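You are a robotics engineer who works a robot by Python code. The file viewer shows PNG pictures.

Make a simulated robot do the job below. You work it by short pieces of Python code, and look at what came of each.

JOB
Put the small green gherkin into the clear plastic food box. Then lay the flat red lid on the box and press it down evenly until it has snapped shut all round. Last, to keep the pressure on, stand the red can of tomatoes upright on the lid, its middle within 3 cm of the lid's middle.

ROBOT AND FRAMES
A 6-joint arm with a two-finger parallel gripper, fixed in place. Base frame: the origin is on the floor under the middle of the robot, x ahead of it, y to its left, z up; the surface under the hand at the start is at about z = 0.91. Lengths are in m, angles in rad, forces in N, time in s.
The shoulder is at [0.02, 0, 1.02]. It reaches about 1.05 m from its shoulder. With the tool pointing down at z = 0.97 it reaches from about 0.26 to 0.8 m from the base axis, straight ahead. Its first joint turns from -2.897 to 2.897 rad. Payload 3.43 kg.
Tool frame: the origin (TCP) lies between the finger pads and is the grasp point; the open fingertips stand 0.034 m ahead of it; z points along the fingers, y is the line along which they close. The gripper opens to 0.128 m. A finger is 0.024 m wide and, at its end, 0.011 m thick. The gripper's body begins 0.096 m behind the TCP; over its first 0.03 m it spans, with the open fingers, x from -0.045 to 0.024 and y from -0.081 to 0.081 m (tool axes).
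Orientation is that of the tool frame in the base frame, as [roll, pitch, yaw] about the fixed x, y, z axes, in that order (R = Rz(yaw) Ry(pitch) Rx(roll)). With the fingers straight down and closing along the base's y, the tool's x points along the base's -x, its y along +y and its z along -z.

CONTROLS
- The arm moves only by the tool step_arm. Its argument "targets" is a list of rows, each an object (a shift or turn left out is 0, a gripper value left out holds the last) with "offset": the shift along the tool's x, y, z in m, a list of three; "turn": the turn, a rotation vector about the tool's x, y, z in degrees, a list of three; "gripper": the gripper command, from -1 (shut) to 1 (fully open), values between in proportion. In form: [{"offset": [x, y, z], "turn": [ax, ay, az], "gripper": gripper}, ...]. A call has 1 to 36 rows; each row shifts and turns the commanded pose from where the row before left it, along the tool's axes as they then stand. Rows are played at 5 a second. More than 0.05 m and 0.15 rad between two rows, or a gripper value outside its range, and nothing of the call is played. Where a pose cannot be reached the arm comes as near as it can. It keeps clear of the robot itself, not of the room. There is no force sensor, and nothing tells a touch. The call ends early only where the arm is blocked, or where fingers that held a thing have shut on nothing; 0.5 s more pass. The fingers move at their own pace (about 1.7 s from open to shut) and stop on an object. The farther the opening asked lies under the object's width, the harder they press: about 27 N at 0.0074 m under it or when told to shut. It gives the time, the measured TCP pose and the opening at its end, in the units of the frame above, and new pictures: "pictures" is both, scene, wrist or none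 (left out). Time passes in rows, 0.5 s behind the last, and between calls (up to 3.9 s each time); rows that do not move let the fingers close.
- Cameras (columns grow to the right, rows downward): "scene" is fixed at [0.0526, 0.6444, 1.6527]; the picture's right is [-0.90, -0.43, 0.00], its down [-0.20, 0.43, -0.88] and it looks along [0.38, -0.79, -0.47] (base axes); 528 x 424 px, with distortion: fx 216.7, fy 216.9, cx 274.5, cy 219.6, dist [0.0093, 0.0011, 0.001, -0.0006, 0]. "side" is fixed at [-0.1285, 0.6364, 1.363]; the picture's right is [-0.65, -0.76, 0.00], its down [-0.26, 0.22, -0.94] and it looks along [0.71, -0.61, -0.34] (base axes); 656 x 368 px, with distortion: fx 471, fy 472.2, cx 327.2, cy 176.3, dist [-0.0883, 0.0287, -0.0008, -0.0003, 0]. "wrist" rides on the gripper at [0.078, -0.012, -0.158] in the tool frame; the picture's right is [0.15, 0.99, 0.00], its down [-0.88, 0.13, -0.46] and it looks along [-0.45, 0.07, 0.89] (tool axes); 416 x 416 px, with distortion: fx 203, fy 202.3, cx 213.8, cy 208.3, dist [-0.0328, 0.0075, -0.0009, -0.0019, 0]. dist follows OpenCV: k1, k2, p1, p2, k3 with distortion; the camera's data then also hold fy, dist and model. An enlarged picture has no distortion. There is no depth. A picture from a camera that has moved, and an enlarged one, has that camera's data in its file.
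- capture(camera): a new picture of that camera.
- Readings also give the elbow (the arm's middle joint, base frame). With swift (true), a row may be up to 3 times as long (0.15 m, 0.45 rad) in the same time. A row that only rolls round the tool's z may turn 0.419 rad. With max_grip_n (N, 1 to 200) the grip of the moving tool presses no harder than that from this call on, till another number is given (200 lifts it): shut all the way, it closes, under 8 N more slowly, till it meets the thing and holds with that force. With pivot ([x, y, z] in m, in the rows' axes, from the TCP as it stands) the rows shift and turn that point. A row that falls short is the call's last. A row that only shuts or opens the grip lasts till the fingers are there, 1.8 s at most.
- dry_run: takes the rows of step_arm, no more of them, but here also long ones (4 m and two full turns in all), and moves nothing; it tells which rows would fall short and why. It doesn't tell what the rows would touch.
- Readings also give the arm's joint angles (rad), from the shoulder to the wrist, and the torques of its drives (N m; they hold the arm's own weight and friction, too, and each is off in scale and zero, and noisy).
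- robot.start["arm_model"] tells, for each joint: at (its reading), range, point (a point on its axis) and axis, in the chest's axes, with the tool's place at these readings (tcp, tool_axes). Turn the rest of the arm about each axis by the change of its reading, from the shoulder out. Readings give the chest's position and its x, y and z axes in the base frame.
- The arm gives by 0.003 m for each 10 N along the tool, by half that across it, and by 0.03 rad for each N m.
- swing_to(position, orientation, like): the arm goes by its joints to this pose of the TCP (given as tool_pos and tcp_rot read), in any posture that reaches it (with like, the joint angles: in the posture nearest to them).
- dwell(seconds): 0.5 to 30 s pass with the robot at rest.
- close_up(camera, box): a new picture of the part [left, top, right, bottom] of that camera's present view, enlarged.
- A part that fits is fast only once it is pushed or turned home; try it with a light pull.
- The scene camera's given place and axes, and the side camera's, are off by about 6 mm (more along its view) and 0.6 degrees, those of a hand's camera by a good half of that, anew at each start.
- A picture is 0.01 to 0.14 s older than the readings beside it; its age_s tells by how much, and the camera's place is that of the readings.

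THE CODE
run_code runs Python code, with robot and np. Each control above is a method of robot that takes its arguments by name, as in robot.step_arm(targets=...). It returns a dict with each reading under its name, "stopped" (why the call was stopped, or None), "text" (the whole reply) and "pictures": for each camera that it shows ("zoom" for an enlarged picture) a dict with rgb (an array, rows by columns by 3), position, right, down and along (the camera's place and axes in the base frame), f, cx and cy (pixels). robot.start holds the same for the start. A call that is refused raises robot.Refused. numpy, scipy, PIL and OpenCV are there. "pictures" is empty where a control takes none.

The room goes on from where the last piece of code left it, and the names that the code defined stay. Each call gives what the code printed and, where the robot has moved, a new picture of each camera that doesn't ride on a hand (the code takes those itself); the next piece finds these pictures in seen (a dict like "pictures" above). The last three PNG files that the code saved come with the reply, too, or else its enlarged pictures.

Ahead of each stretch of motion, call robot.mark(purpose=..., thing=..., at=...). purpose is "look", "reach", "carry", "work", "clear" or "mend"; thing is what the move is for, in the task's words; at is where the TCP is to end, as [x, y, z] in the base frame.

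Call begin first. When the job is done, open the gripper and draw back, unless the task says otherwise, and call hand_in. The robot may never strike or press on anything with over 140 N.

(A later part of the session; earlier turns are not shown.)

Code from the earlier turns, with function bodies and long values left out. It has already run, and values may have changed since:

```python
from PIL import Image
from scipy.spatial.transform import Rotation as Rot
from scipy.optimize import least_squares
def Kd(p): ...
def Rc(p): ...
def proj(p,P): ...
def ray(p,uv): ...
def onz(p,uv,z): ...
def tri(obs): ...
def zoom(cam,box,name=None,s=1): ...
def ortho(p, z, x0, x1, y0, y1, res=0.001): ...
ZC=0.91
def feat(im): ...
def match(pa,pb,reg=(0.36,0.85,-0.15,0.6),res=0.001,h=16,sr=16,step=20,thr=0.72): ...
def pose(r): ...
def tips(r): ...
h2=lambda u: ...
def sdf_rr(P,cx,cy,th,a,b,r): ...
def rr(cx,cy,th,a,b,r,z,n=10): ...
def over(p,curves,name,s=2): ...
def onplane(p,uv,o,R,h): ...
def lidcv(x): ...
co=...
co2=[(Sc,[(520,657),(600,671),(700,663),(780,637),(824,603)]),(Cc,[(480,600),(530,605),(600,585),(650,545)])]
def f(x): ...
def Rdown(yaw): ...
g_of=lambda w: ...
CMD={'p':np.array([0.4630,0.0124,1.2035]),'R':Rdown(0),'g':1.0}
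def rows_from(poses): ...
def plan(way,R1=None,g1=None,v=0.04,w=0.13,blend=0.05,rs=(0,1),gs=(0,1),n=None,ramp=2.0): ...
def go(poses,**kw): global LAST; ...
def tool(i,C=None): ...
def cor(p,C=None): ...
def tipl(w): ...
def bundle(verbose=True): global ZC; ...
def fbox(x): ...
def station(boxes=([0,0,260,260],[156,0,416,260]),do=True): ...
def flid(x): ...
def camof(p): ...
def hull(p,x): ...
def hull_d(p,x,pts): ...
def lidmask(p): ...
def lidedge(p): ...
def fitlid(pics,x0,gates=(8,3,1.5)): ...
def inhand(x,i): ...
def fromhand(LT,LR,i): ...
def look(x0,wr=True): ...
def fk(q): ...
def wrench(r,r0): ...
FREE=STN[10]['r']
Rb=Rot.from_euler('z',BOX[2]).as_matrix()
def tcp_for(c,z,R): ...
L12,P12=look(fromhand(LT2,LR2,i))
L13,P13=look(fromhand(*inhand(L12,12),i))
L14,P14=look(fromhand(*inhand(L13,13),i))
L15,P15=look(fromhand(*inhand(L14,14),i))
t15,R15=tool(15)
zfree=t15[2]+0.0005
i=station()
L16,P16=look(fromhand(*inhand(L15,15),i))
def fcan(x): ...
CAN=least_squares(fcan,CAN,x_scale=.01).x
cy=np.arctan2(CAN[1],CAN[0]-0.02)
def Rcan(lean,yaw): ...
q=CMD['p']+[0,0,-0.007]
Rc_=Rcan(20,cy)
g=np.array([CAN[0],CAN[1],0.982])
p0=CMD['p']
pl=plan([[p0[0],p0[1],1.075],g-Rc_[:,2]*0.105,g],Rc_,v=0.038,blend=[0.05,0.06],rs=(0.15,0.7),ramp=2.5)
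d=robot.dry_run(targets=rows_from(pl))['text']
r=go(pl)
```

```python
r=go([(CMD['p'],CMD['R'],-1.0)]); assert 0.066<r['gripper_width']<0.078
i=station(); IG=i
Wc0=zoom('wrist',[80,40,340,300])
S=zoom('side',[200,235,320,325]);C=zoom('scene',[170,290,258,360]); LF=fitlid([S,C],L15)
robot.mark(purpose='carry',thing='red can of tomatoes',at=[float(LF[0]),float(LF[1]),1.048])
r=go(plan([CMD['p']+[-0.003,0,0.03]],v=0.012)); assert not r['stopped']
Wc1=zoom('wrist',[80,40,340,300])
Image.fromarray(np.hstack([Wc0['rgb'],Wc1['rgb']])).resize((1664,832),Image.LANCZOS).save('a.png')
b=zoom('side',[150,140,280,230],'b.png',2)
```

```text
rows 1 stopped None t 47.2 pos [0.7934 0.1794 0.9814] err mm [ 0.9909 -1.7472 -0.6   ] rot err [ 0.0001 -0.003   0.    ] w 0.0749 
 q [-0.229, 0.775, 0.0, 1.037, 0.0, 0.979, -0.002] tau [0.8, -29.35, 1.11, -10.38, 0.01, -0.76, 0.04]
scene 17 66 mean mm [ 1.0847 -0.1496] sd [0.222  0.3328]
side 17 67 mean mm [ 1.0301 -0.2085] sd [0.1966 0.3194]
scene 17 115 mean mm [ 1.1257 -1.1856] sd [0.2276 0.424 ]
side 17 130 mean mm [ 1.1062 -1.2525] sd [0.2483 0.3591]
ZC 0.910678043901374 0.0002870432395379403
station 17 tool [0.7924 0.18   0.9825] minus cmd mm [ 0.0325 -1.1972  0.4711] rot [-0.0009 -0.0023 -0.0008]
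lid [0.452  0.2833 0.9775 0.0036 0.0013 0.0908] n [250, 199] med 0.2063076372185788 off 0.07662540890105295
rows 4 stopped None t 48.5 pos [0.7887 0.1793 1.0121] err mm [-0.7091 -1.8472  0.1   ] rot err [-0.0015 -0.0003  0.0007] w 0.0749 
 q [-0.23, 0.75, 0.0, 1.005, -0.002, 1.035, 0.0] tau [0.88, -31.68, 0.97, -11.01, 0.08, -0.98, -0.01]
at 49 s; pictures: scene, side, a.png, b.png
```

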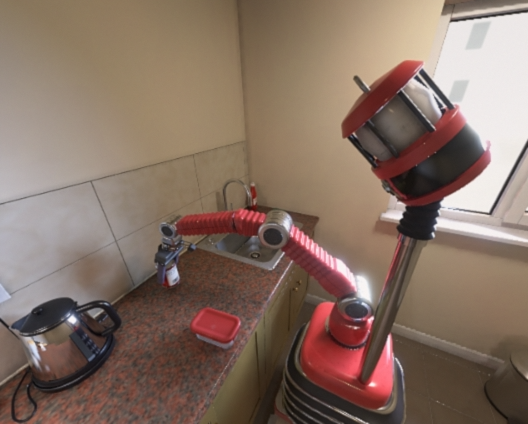

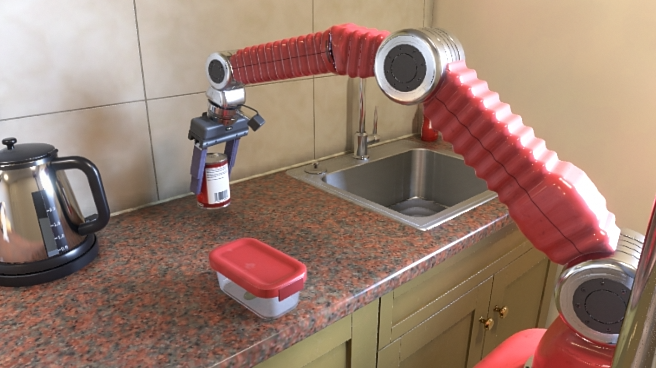

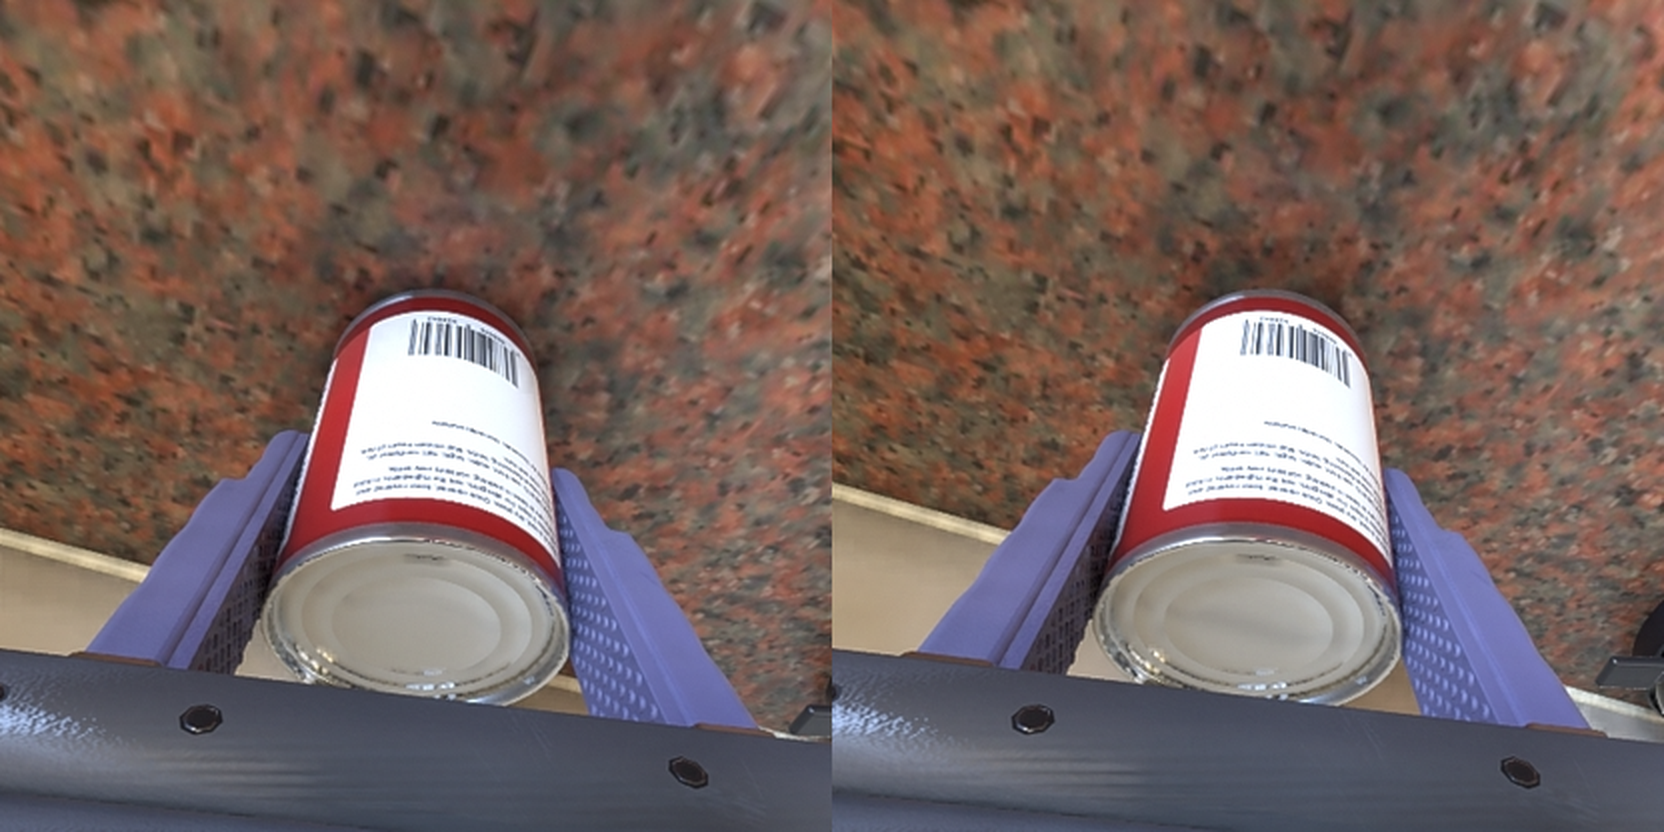

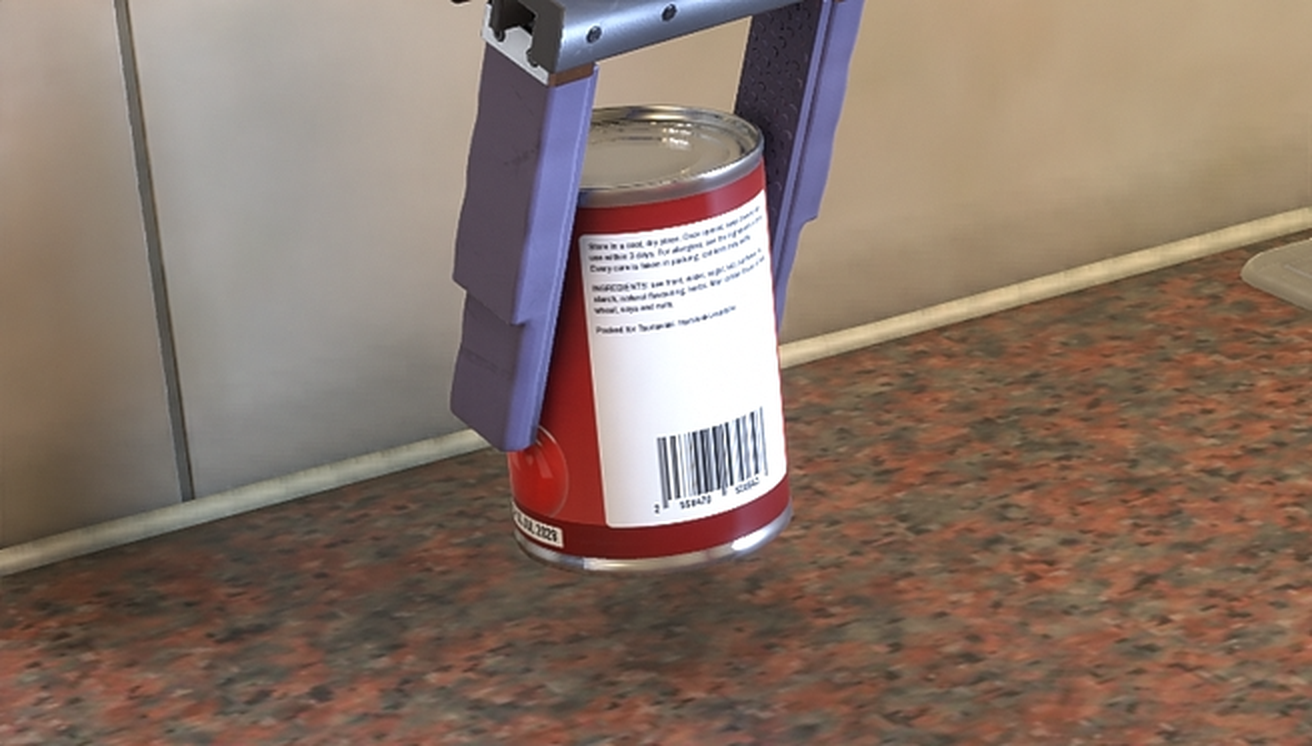

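```python
Snow=zoom('side',[200,235,320,325])
def crop(p): return np.array(Image.fromarray(p['rgb'][150:360,330:540]).resize((630,630),Image.LANCZOS))
Image.fromarray(np.vstack([np.hstack([crop(P13[1]),crop(P14[1])]),np.hstack([crop(P16[1]),crop(Snow)])])).save('a.png')
def edge(p,x0,x1,y0,y1,fn):
    a=fn(p['rgb'].astype(float))[y0:y1,x0:x1].mean(1); d=np.abs(np.diff(a)); k=d.argmax(); k0=max(0,k-2)
    w=d[k0:k+3]; return y0+k0+(w*np.arange(len(w))).sum()/w.sum()
for n,p in (('12',P12[1]),('13',P13[1]),('14',P14[1]),('15',P15[1]),('16',P16[1]),('now',Snow)):
    e1=edge(p,355,368,235,275,lambda a:a[...,1]); e2=edge(p,358,372,325,355,lambda a:a[...,2])
    print(n,round(e1,2),round(e2,2),round(e2-e1,2))
print(np.diff(proj(cor(Snow),[[.375,.31,.96],[.375,.31,.961]]),axis=0))
```

```text
12 251.75 345.37 93.62
13 256.75 345.55 88.8
14 259.19 345.65 86.46
15 258.67 345.35 86.68
16 243.83 332.6 88.77
now 258.62 345.18 86.56
[[-0.1215 -2.3625]]
at 49 s; pictures: a.png
```

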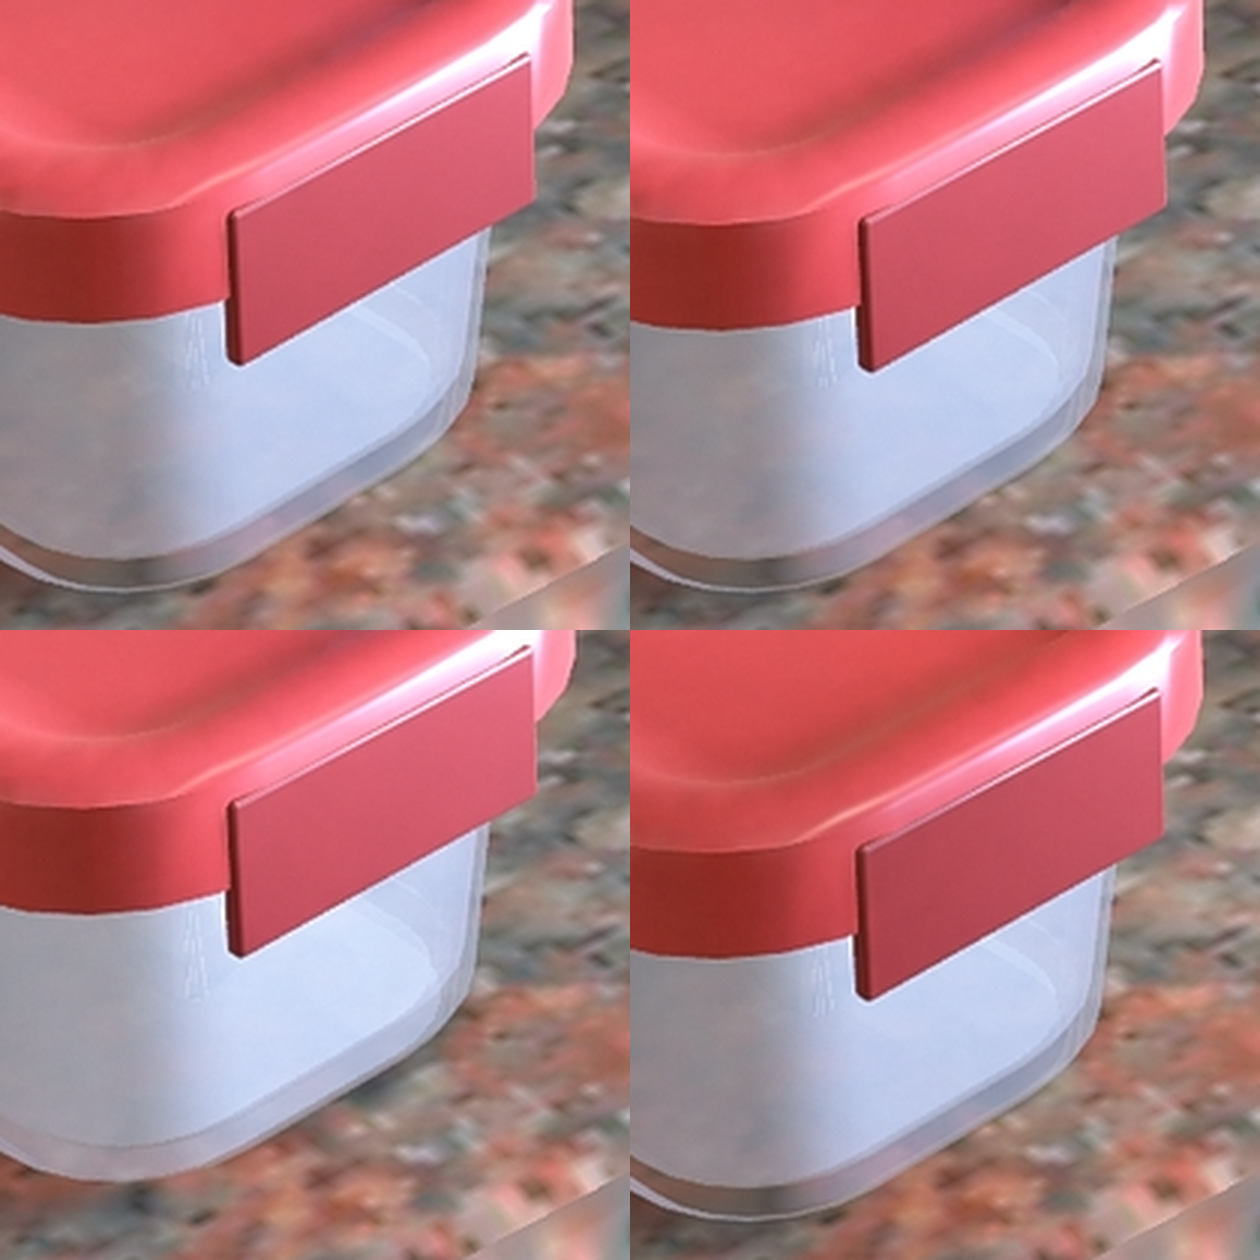

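```python
CMD['p']=CMD['p']+[0,-0.001,0.0003]
tg=np.array([0.4527,0.2828,1.048]); p0=CMD['p']
pl=plan([[p0[0]-0.12,p0[1]+0.036,1.095],[tg[0],tg[1],1.095],tg+[0,0,0.006]],v=0.03,blend=[0.08,0.035],ramp=3)
pl+=[(tg+[0,0,0.002],CMD['R'],-1.),(tg,CMD['R'],-1.)]
d=robot.dry_run(targets=rows_from(pl))['text'];print(d); assert d.startswith('every')
robot.mark(purpose='carry',thing='red can of tomatoes',at=[float(v) for v in tg])
r=go(pl); assert not r['stopped']
i=station()
Wc2=zoom('wrist',[80,40,340,300],'a.png',2)
b=zoom('side',[200,215,320,305],'b.png',2)
c=zoom('scene',[160,265,270,355],'c.png',2)
```

```text
every row is in reach
rows 18 stopped None t 52.5 pos [0.4513 0.2838 1.0488] err mm [-1.4  1.   0.8] rot err [ 0.0076 -0.0053 -0.0005] w 0.0746 
 q [-0.649, 0.031, 0.0, 1.97, -0.187, 0.82, 0.525] tau [0.7, -11.21, 0.94, -6.47, 0.04, 0.05, -0.06]
scene 18 273 mean mm [-0.3841  0.3302] sd [0.2501 0.2301]
side 18 248 mean mm [-0.4376  0.3409] sd [0.4454 0.2611]
scene 18 38 mean mm [-0.3407 -0.7954] sd [0.2767 0.34  ]
side 18 55 mean mm [-0.3254 -0.829 ] sd [0.2335 0.2731]
ZC 0.9107007066416981 0.0002830801812922715
station 18 tool [0.451  0.284  1.0495] minus cmd mm [-1.6567  1.2298  1.5497] rot [ 0.0083 -0.0056 -0.0016]
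at 53 s; pictures: scene, side, a.png, b.png, c.png
```

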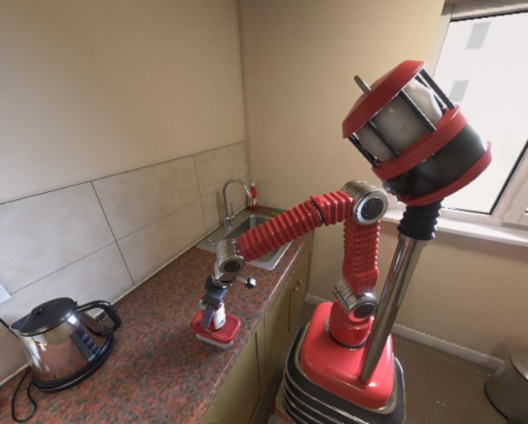

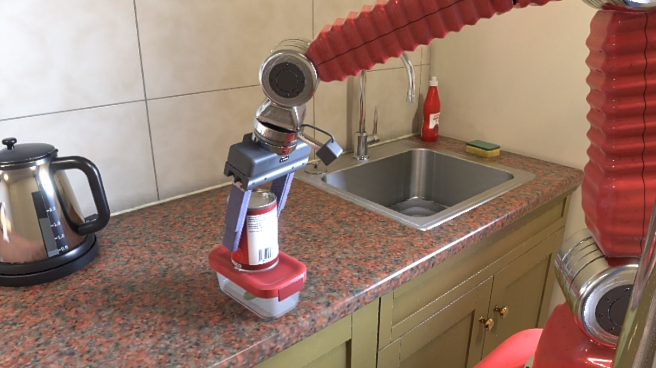

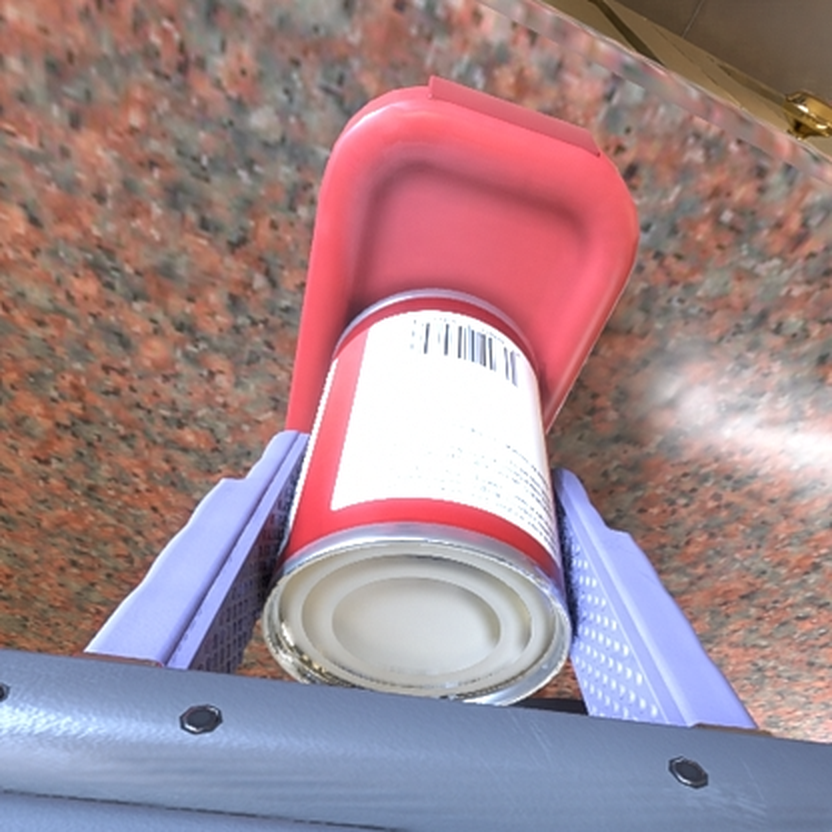

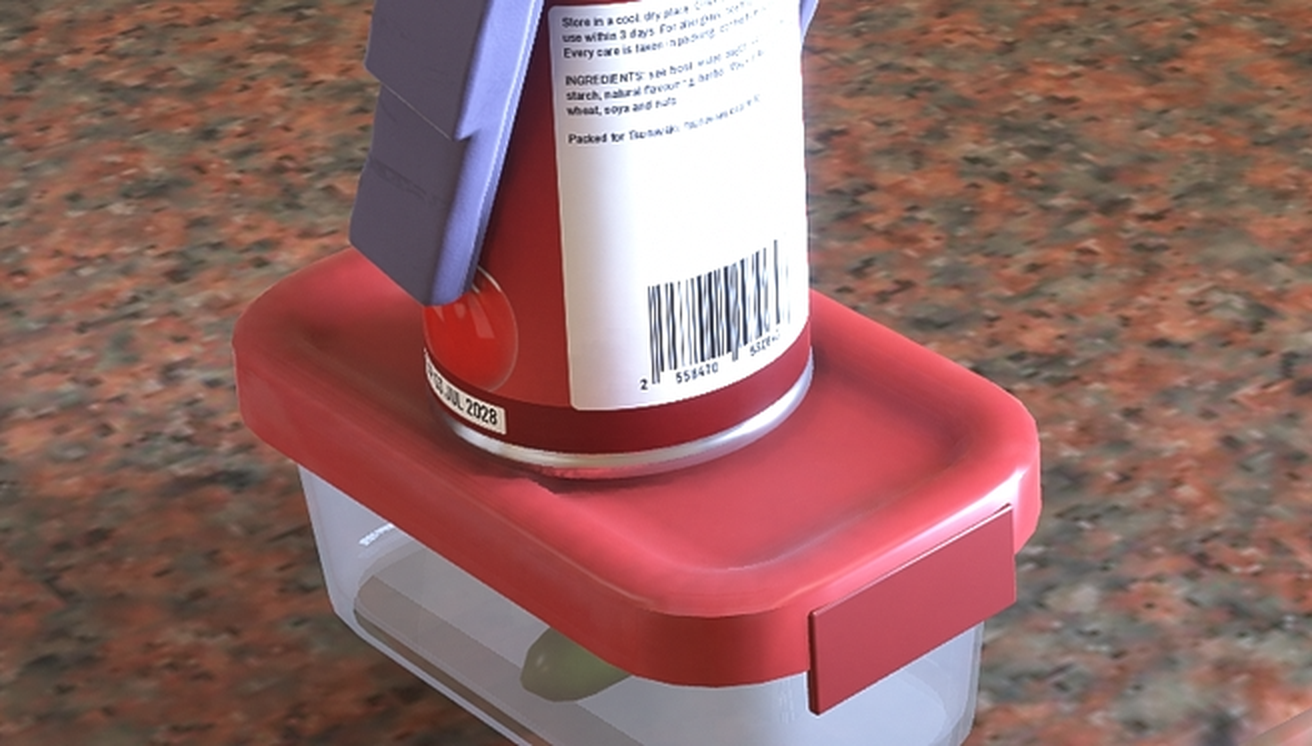

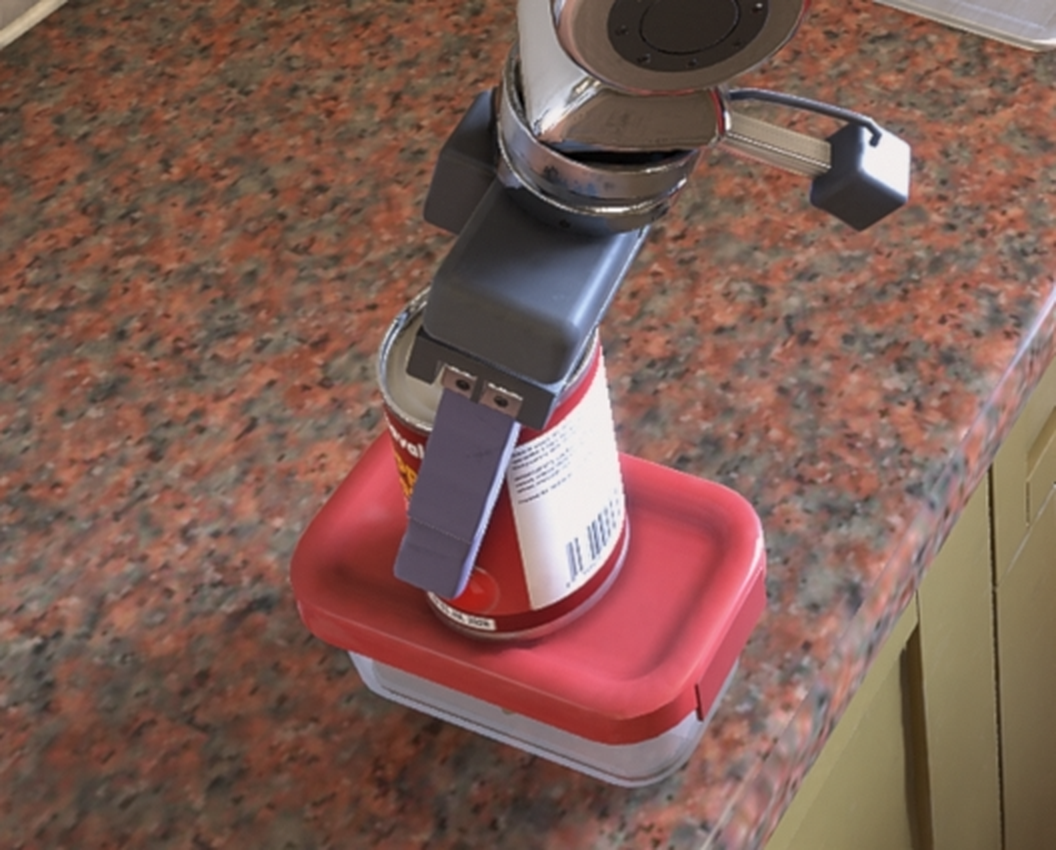

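```python
q=CMD['p']+[-0.025,-0.006,0.16]
robot.mark(purpose='clear',thing='red can of tomatoes',at=[float(v) for v in q])
r=go([(CMD['p'],CMD['R'],g_of(0.105))]); assert r['gripper_width']>0.098
r=go(plan([q],g1=1.0,v=0.035,gs=(0,0.5)))
i=station()
Sx=zoom('side',[175,180,335,325],'a.png',2)
Cx=zoom('scene',[160,272,265,355],'b.png',2)
Wx=zoom('wrist',[110,20,330,240],'c.png',2)
```

```text
rows 1 stopped None t 53.5 pos [0.4511 0.2841 1.0465] err mm [-1.6  1.3 -1.5] rot err [-0.0042 -0.0009 -0.0013] w 0.1048 
 q [-0.653, 0.04, 0.0, 1.967, -0.195, 0.826, 0.532] tau [0.38, -12.42, 0.85, -9.0, -0.19, -0.35, 0.08]
rows 7 stopped None t 55.3 pos [0.4256 0.2766 1.2069] err mm [-2.1 -0.2 -1.1] rot err [-0.0012 -0.0013 -0.0003] w 0.1282 
 q [-0.675, -0.077, 0.0, 1.688, -0.161, 1.216, 0.476] tau [1.03, -10.03, 0.87, -9.18, -0.02, -0.37, -0.01]
scene 19 660 mean mm [-1.8819 -0.1933] sd [0.4964 0.3421]
side 19 562 mean mm [-1.8925 -0.1877] sd [0.3961 0.3527]
scene 19 287 mean mm [-2.1788 -0.6345] sd [0.3315 0.1855]
side 19 279 mean mm [-2.1762 -0.6365] sd [0.3575 0.1634]
ZC 0.9107742848634668 0.0002811654762559757
station 19 tool [0.4264 0.2773 1.2073] minus cmd mm [-1.2603  0.4504 -0.6896] rot [-0.0013 -0.0031 -0.0013]
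at 55 s; pictures: scene, side, a.png, b.png, c.png
```

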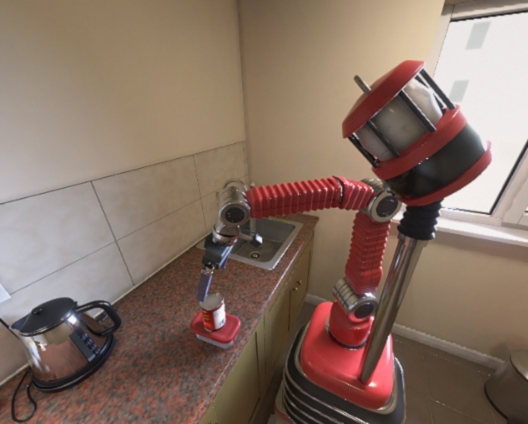

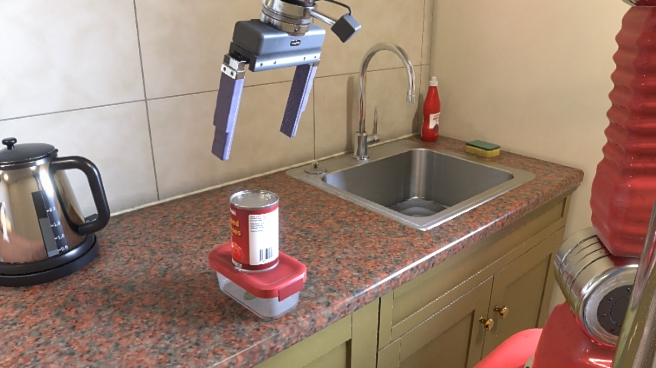

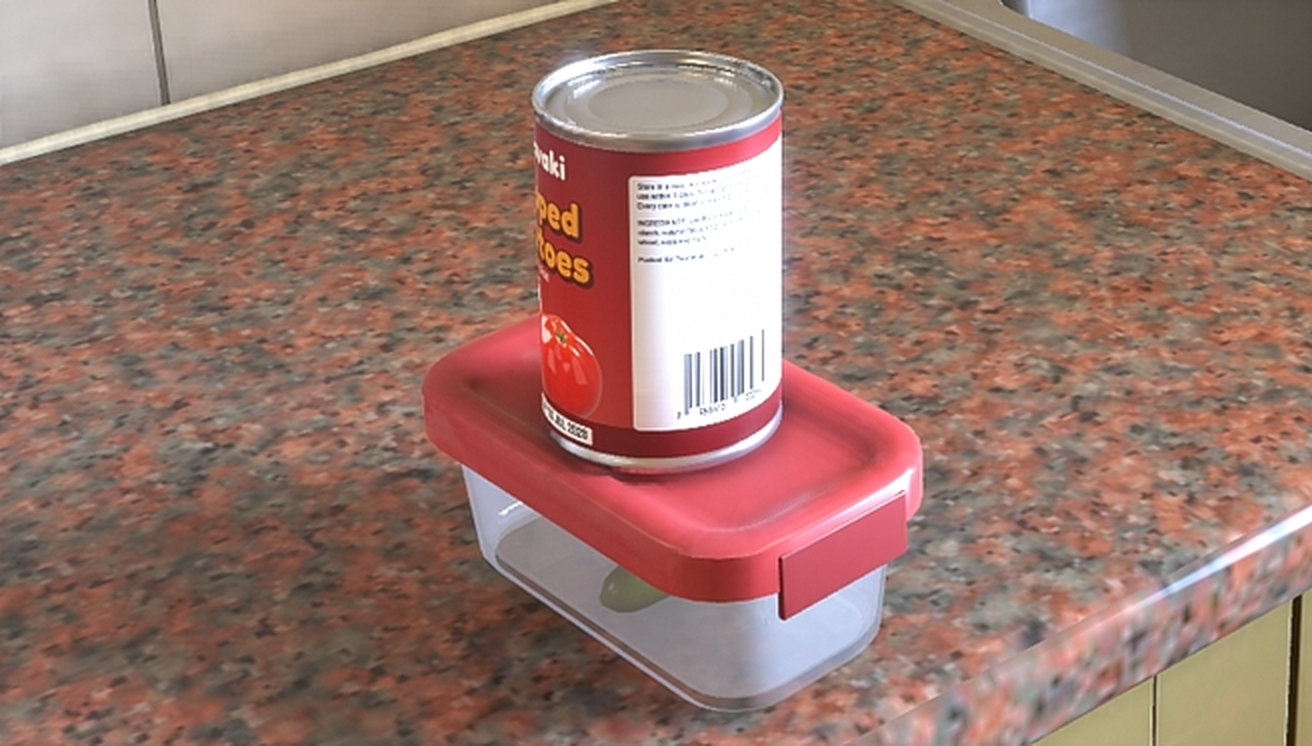

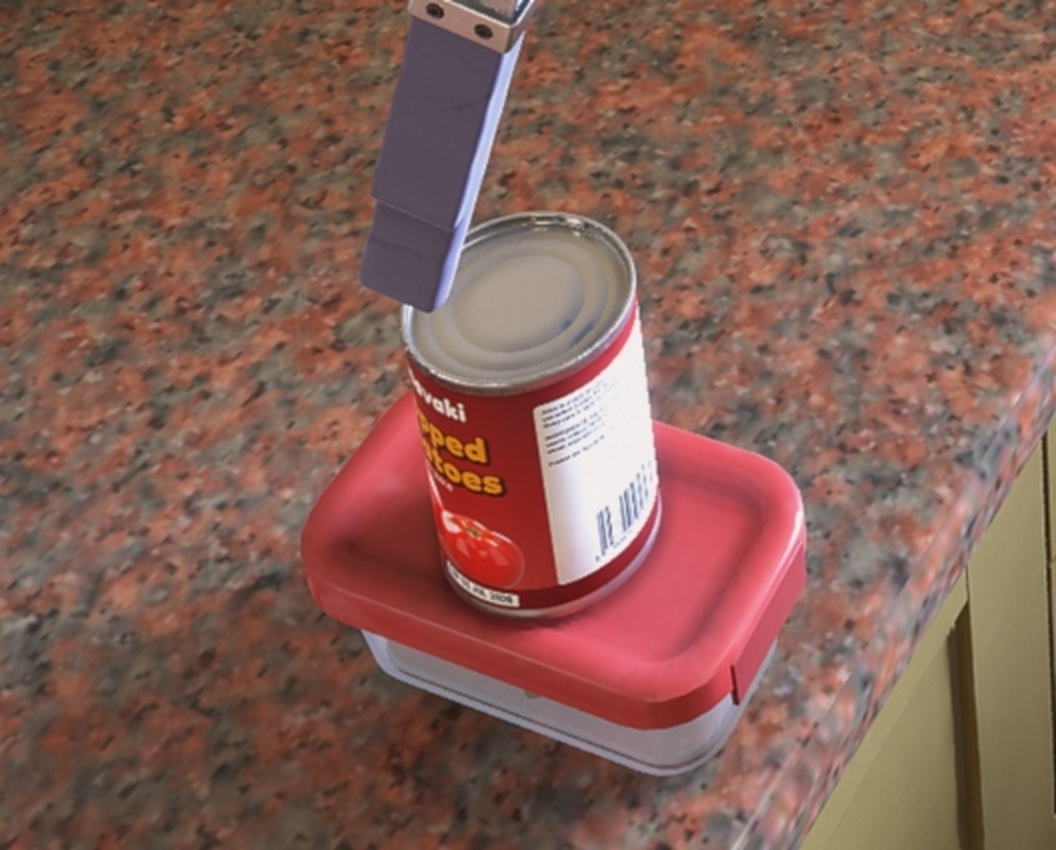

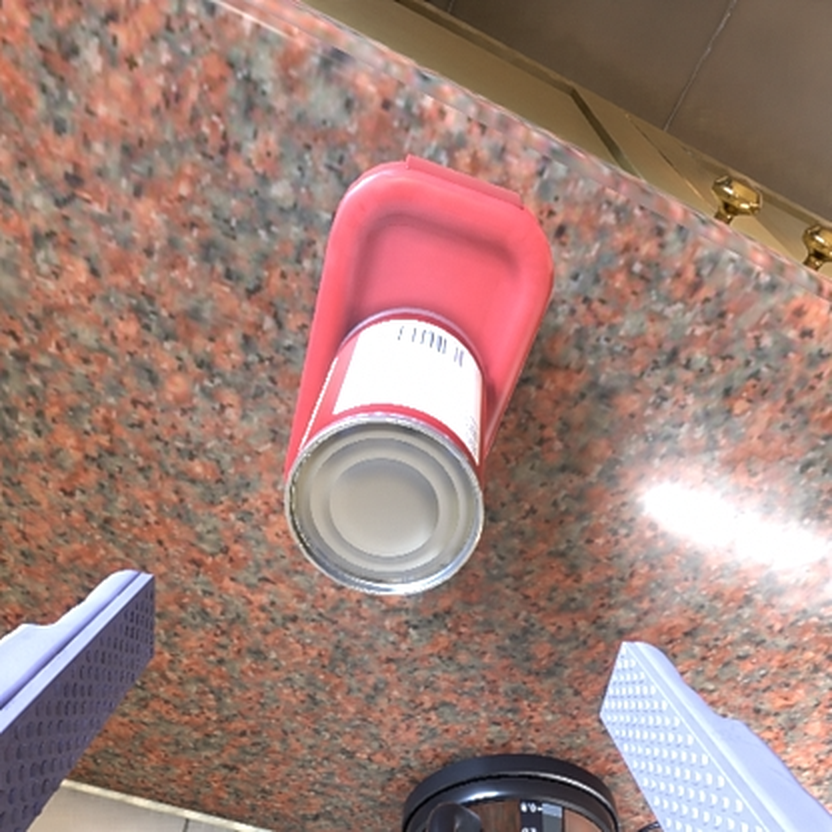

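```python
X,e=tri([(cor(Sx),h2((657,94))),(cor(Cx),h2((519,298))),(cor(Wx),h2((385,508)))]);print('can top centre',X,e)
Lx=fitlid([Sx,Cx,Wx],L15,gates=(3,1.5))
print('offset mm',(X[:2]-Lx[:2])*1e3)
p=zoom('side',[200,235,320,325]); print(edge(p,358,372,325,355,lambda a:a[...,2])-edge(p,355,368,235,275,lambda a:a[...,1]))
```

```text
can top centre [0.4516 0.2793 1.0847] [array([0.7, 0.6]), array([0.6, 0. ]), array([0.2, 1.3])]
lid [0.4529 0.2828 0.9766 0.0007 0.0079 0.0882] n [112, 126, 67] med 0.33481264430145397 off 0.13008532952160298
offset mm [-1.2655 -3.5004]
86.71108016153016
at 55 s; pictures: 197_zoom.png
```

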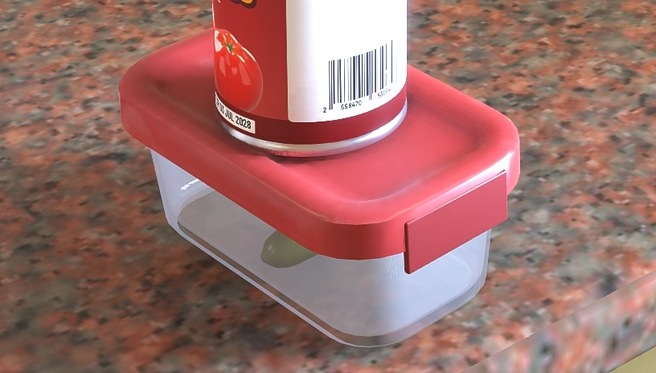

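Request:
hand_in()

```text
Handed in.
```

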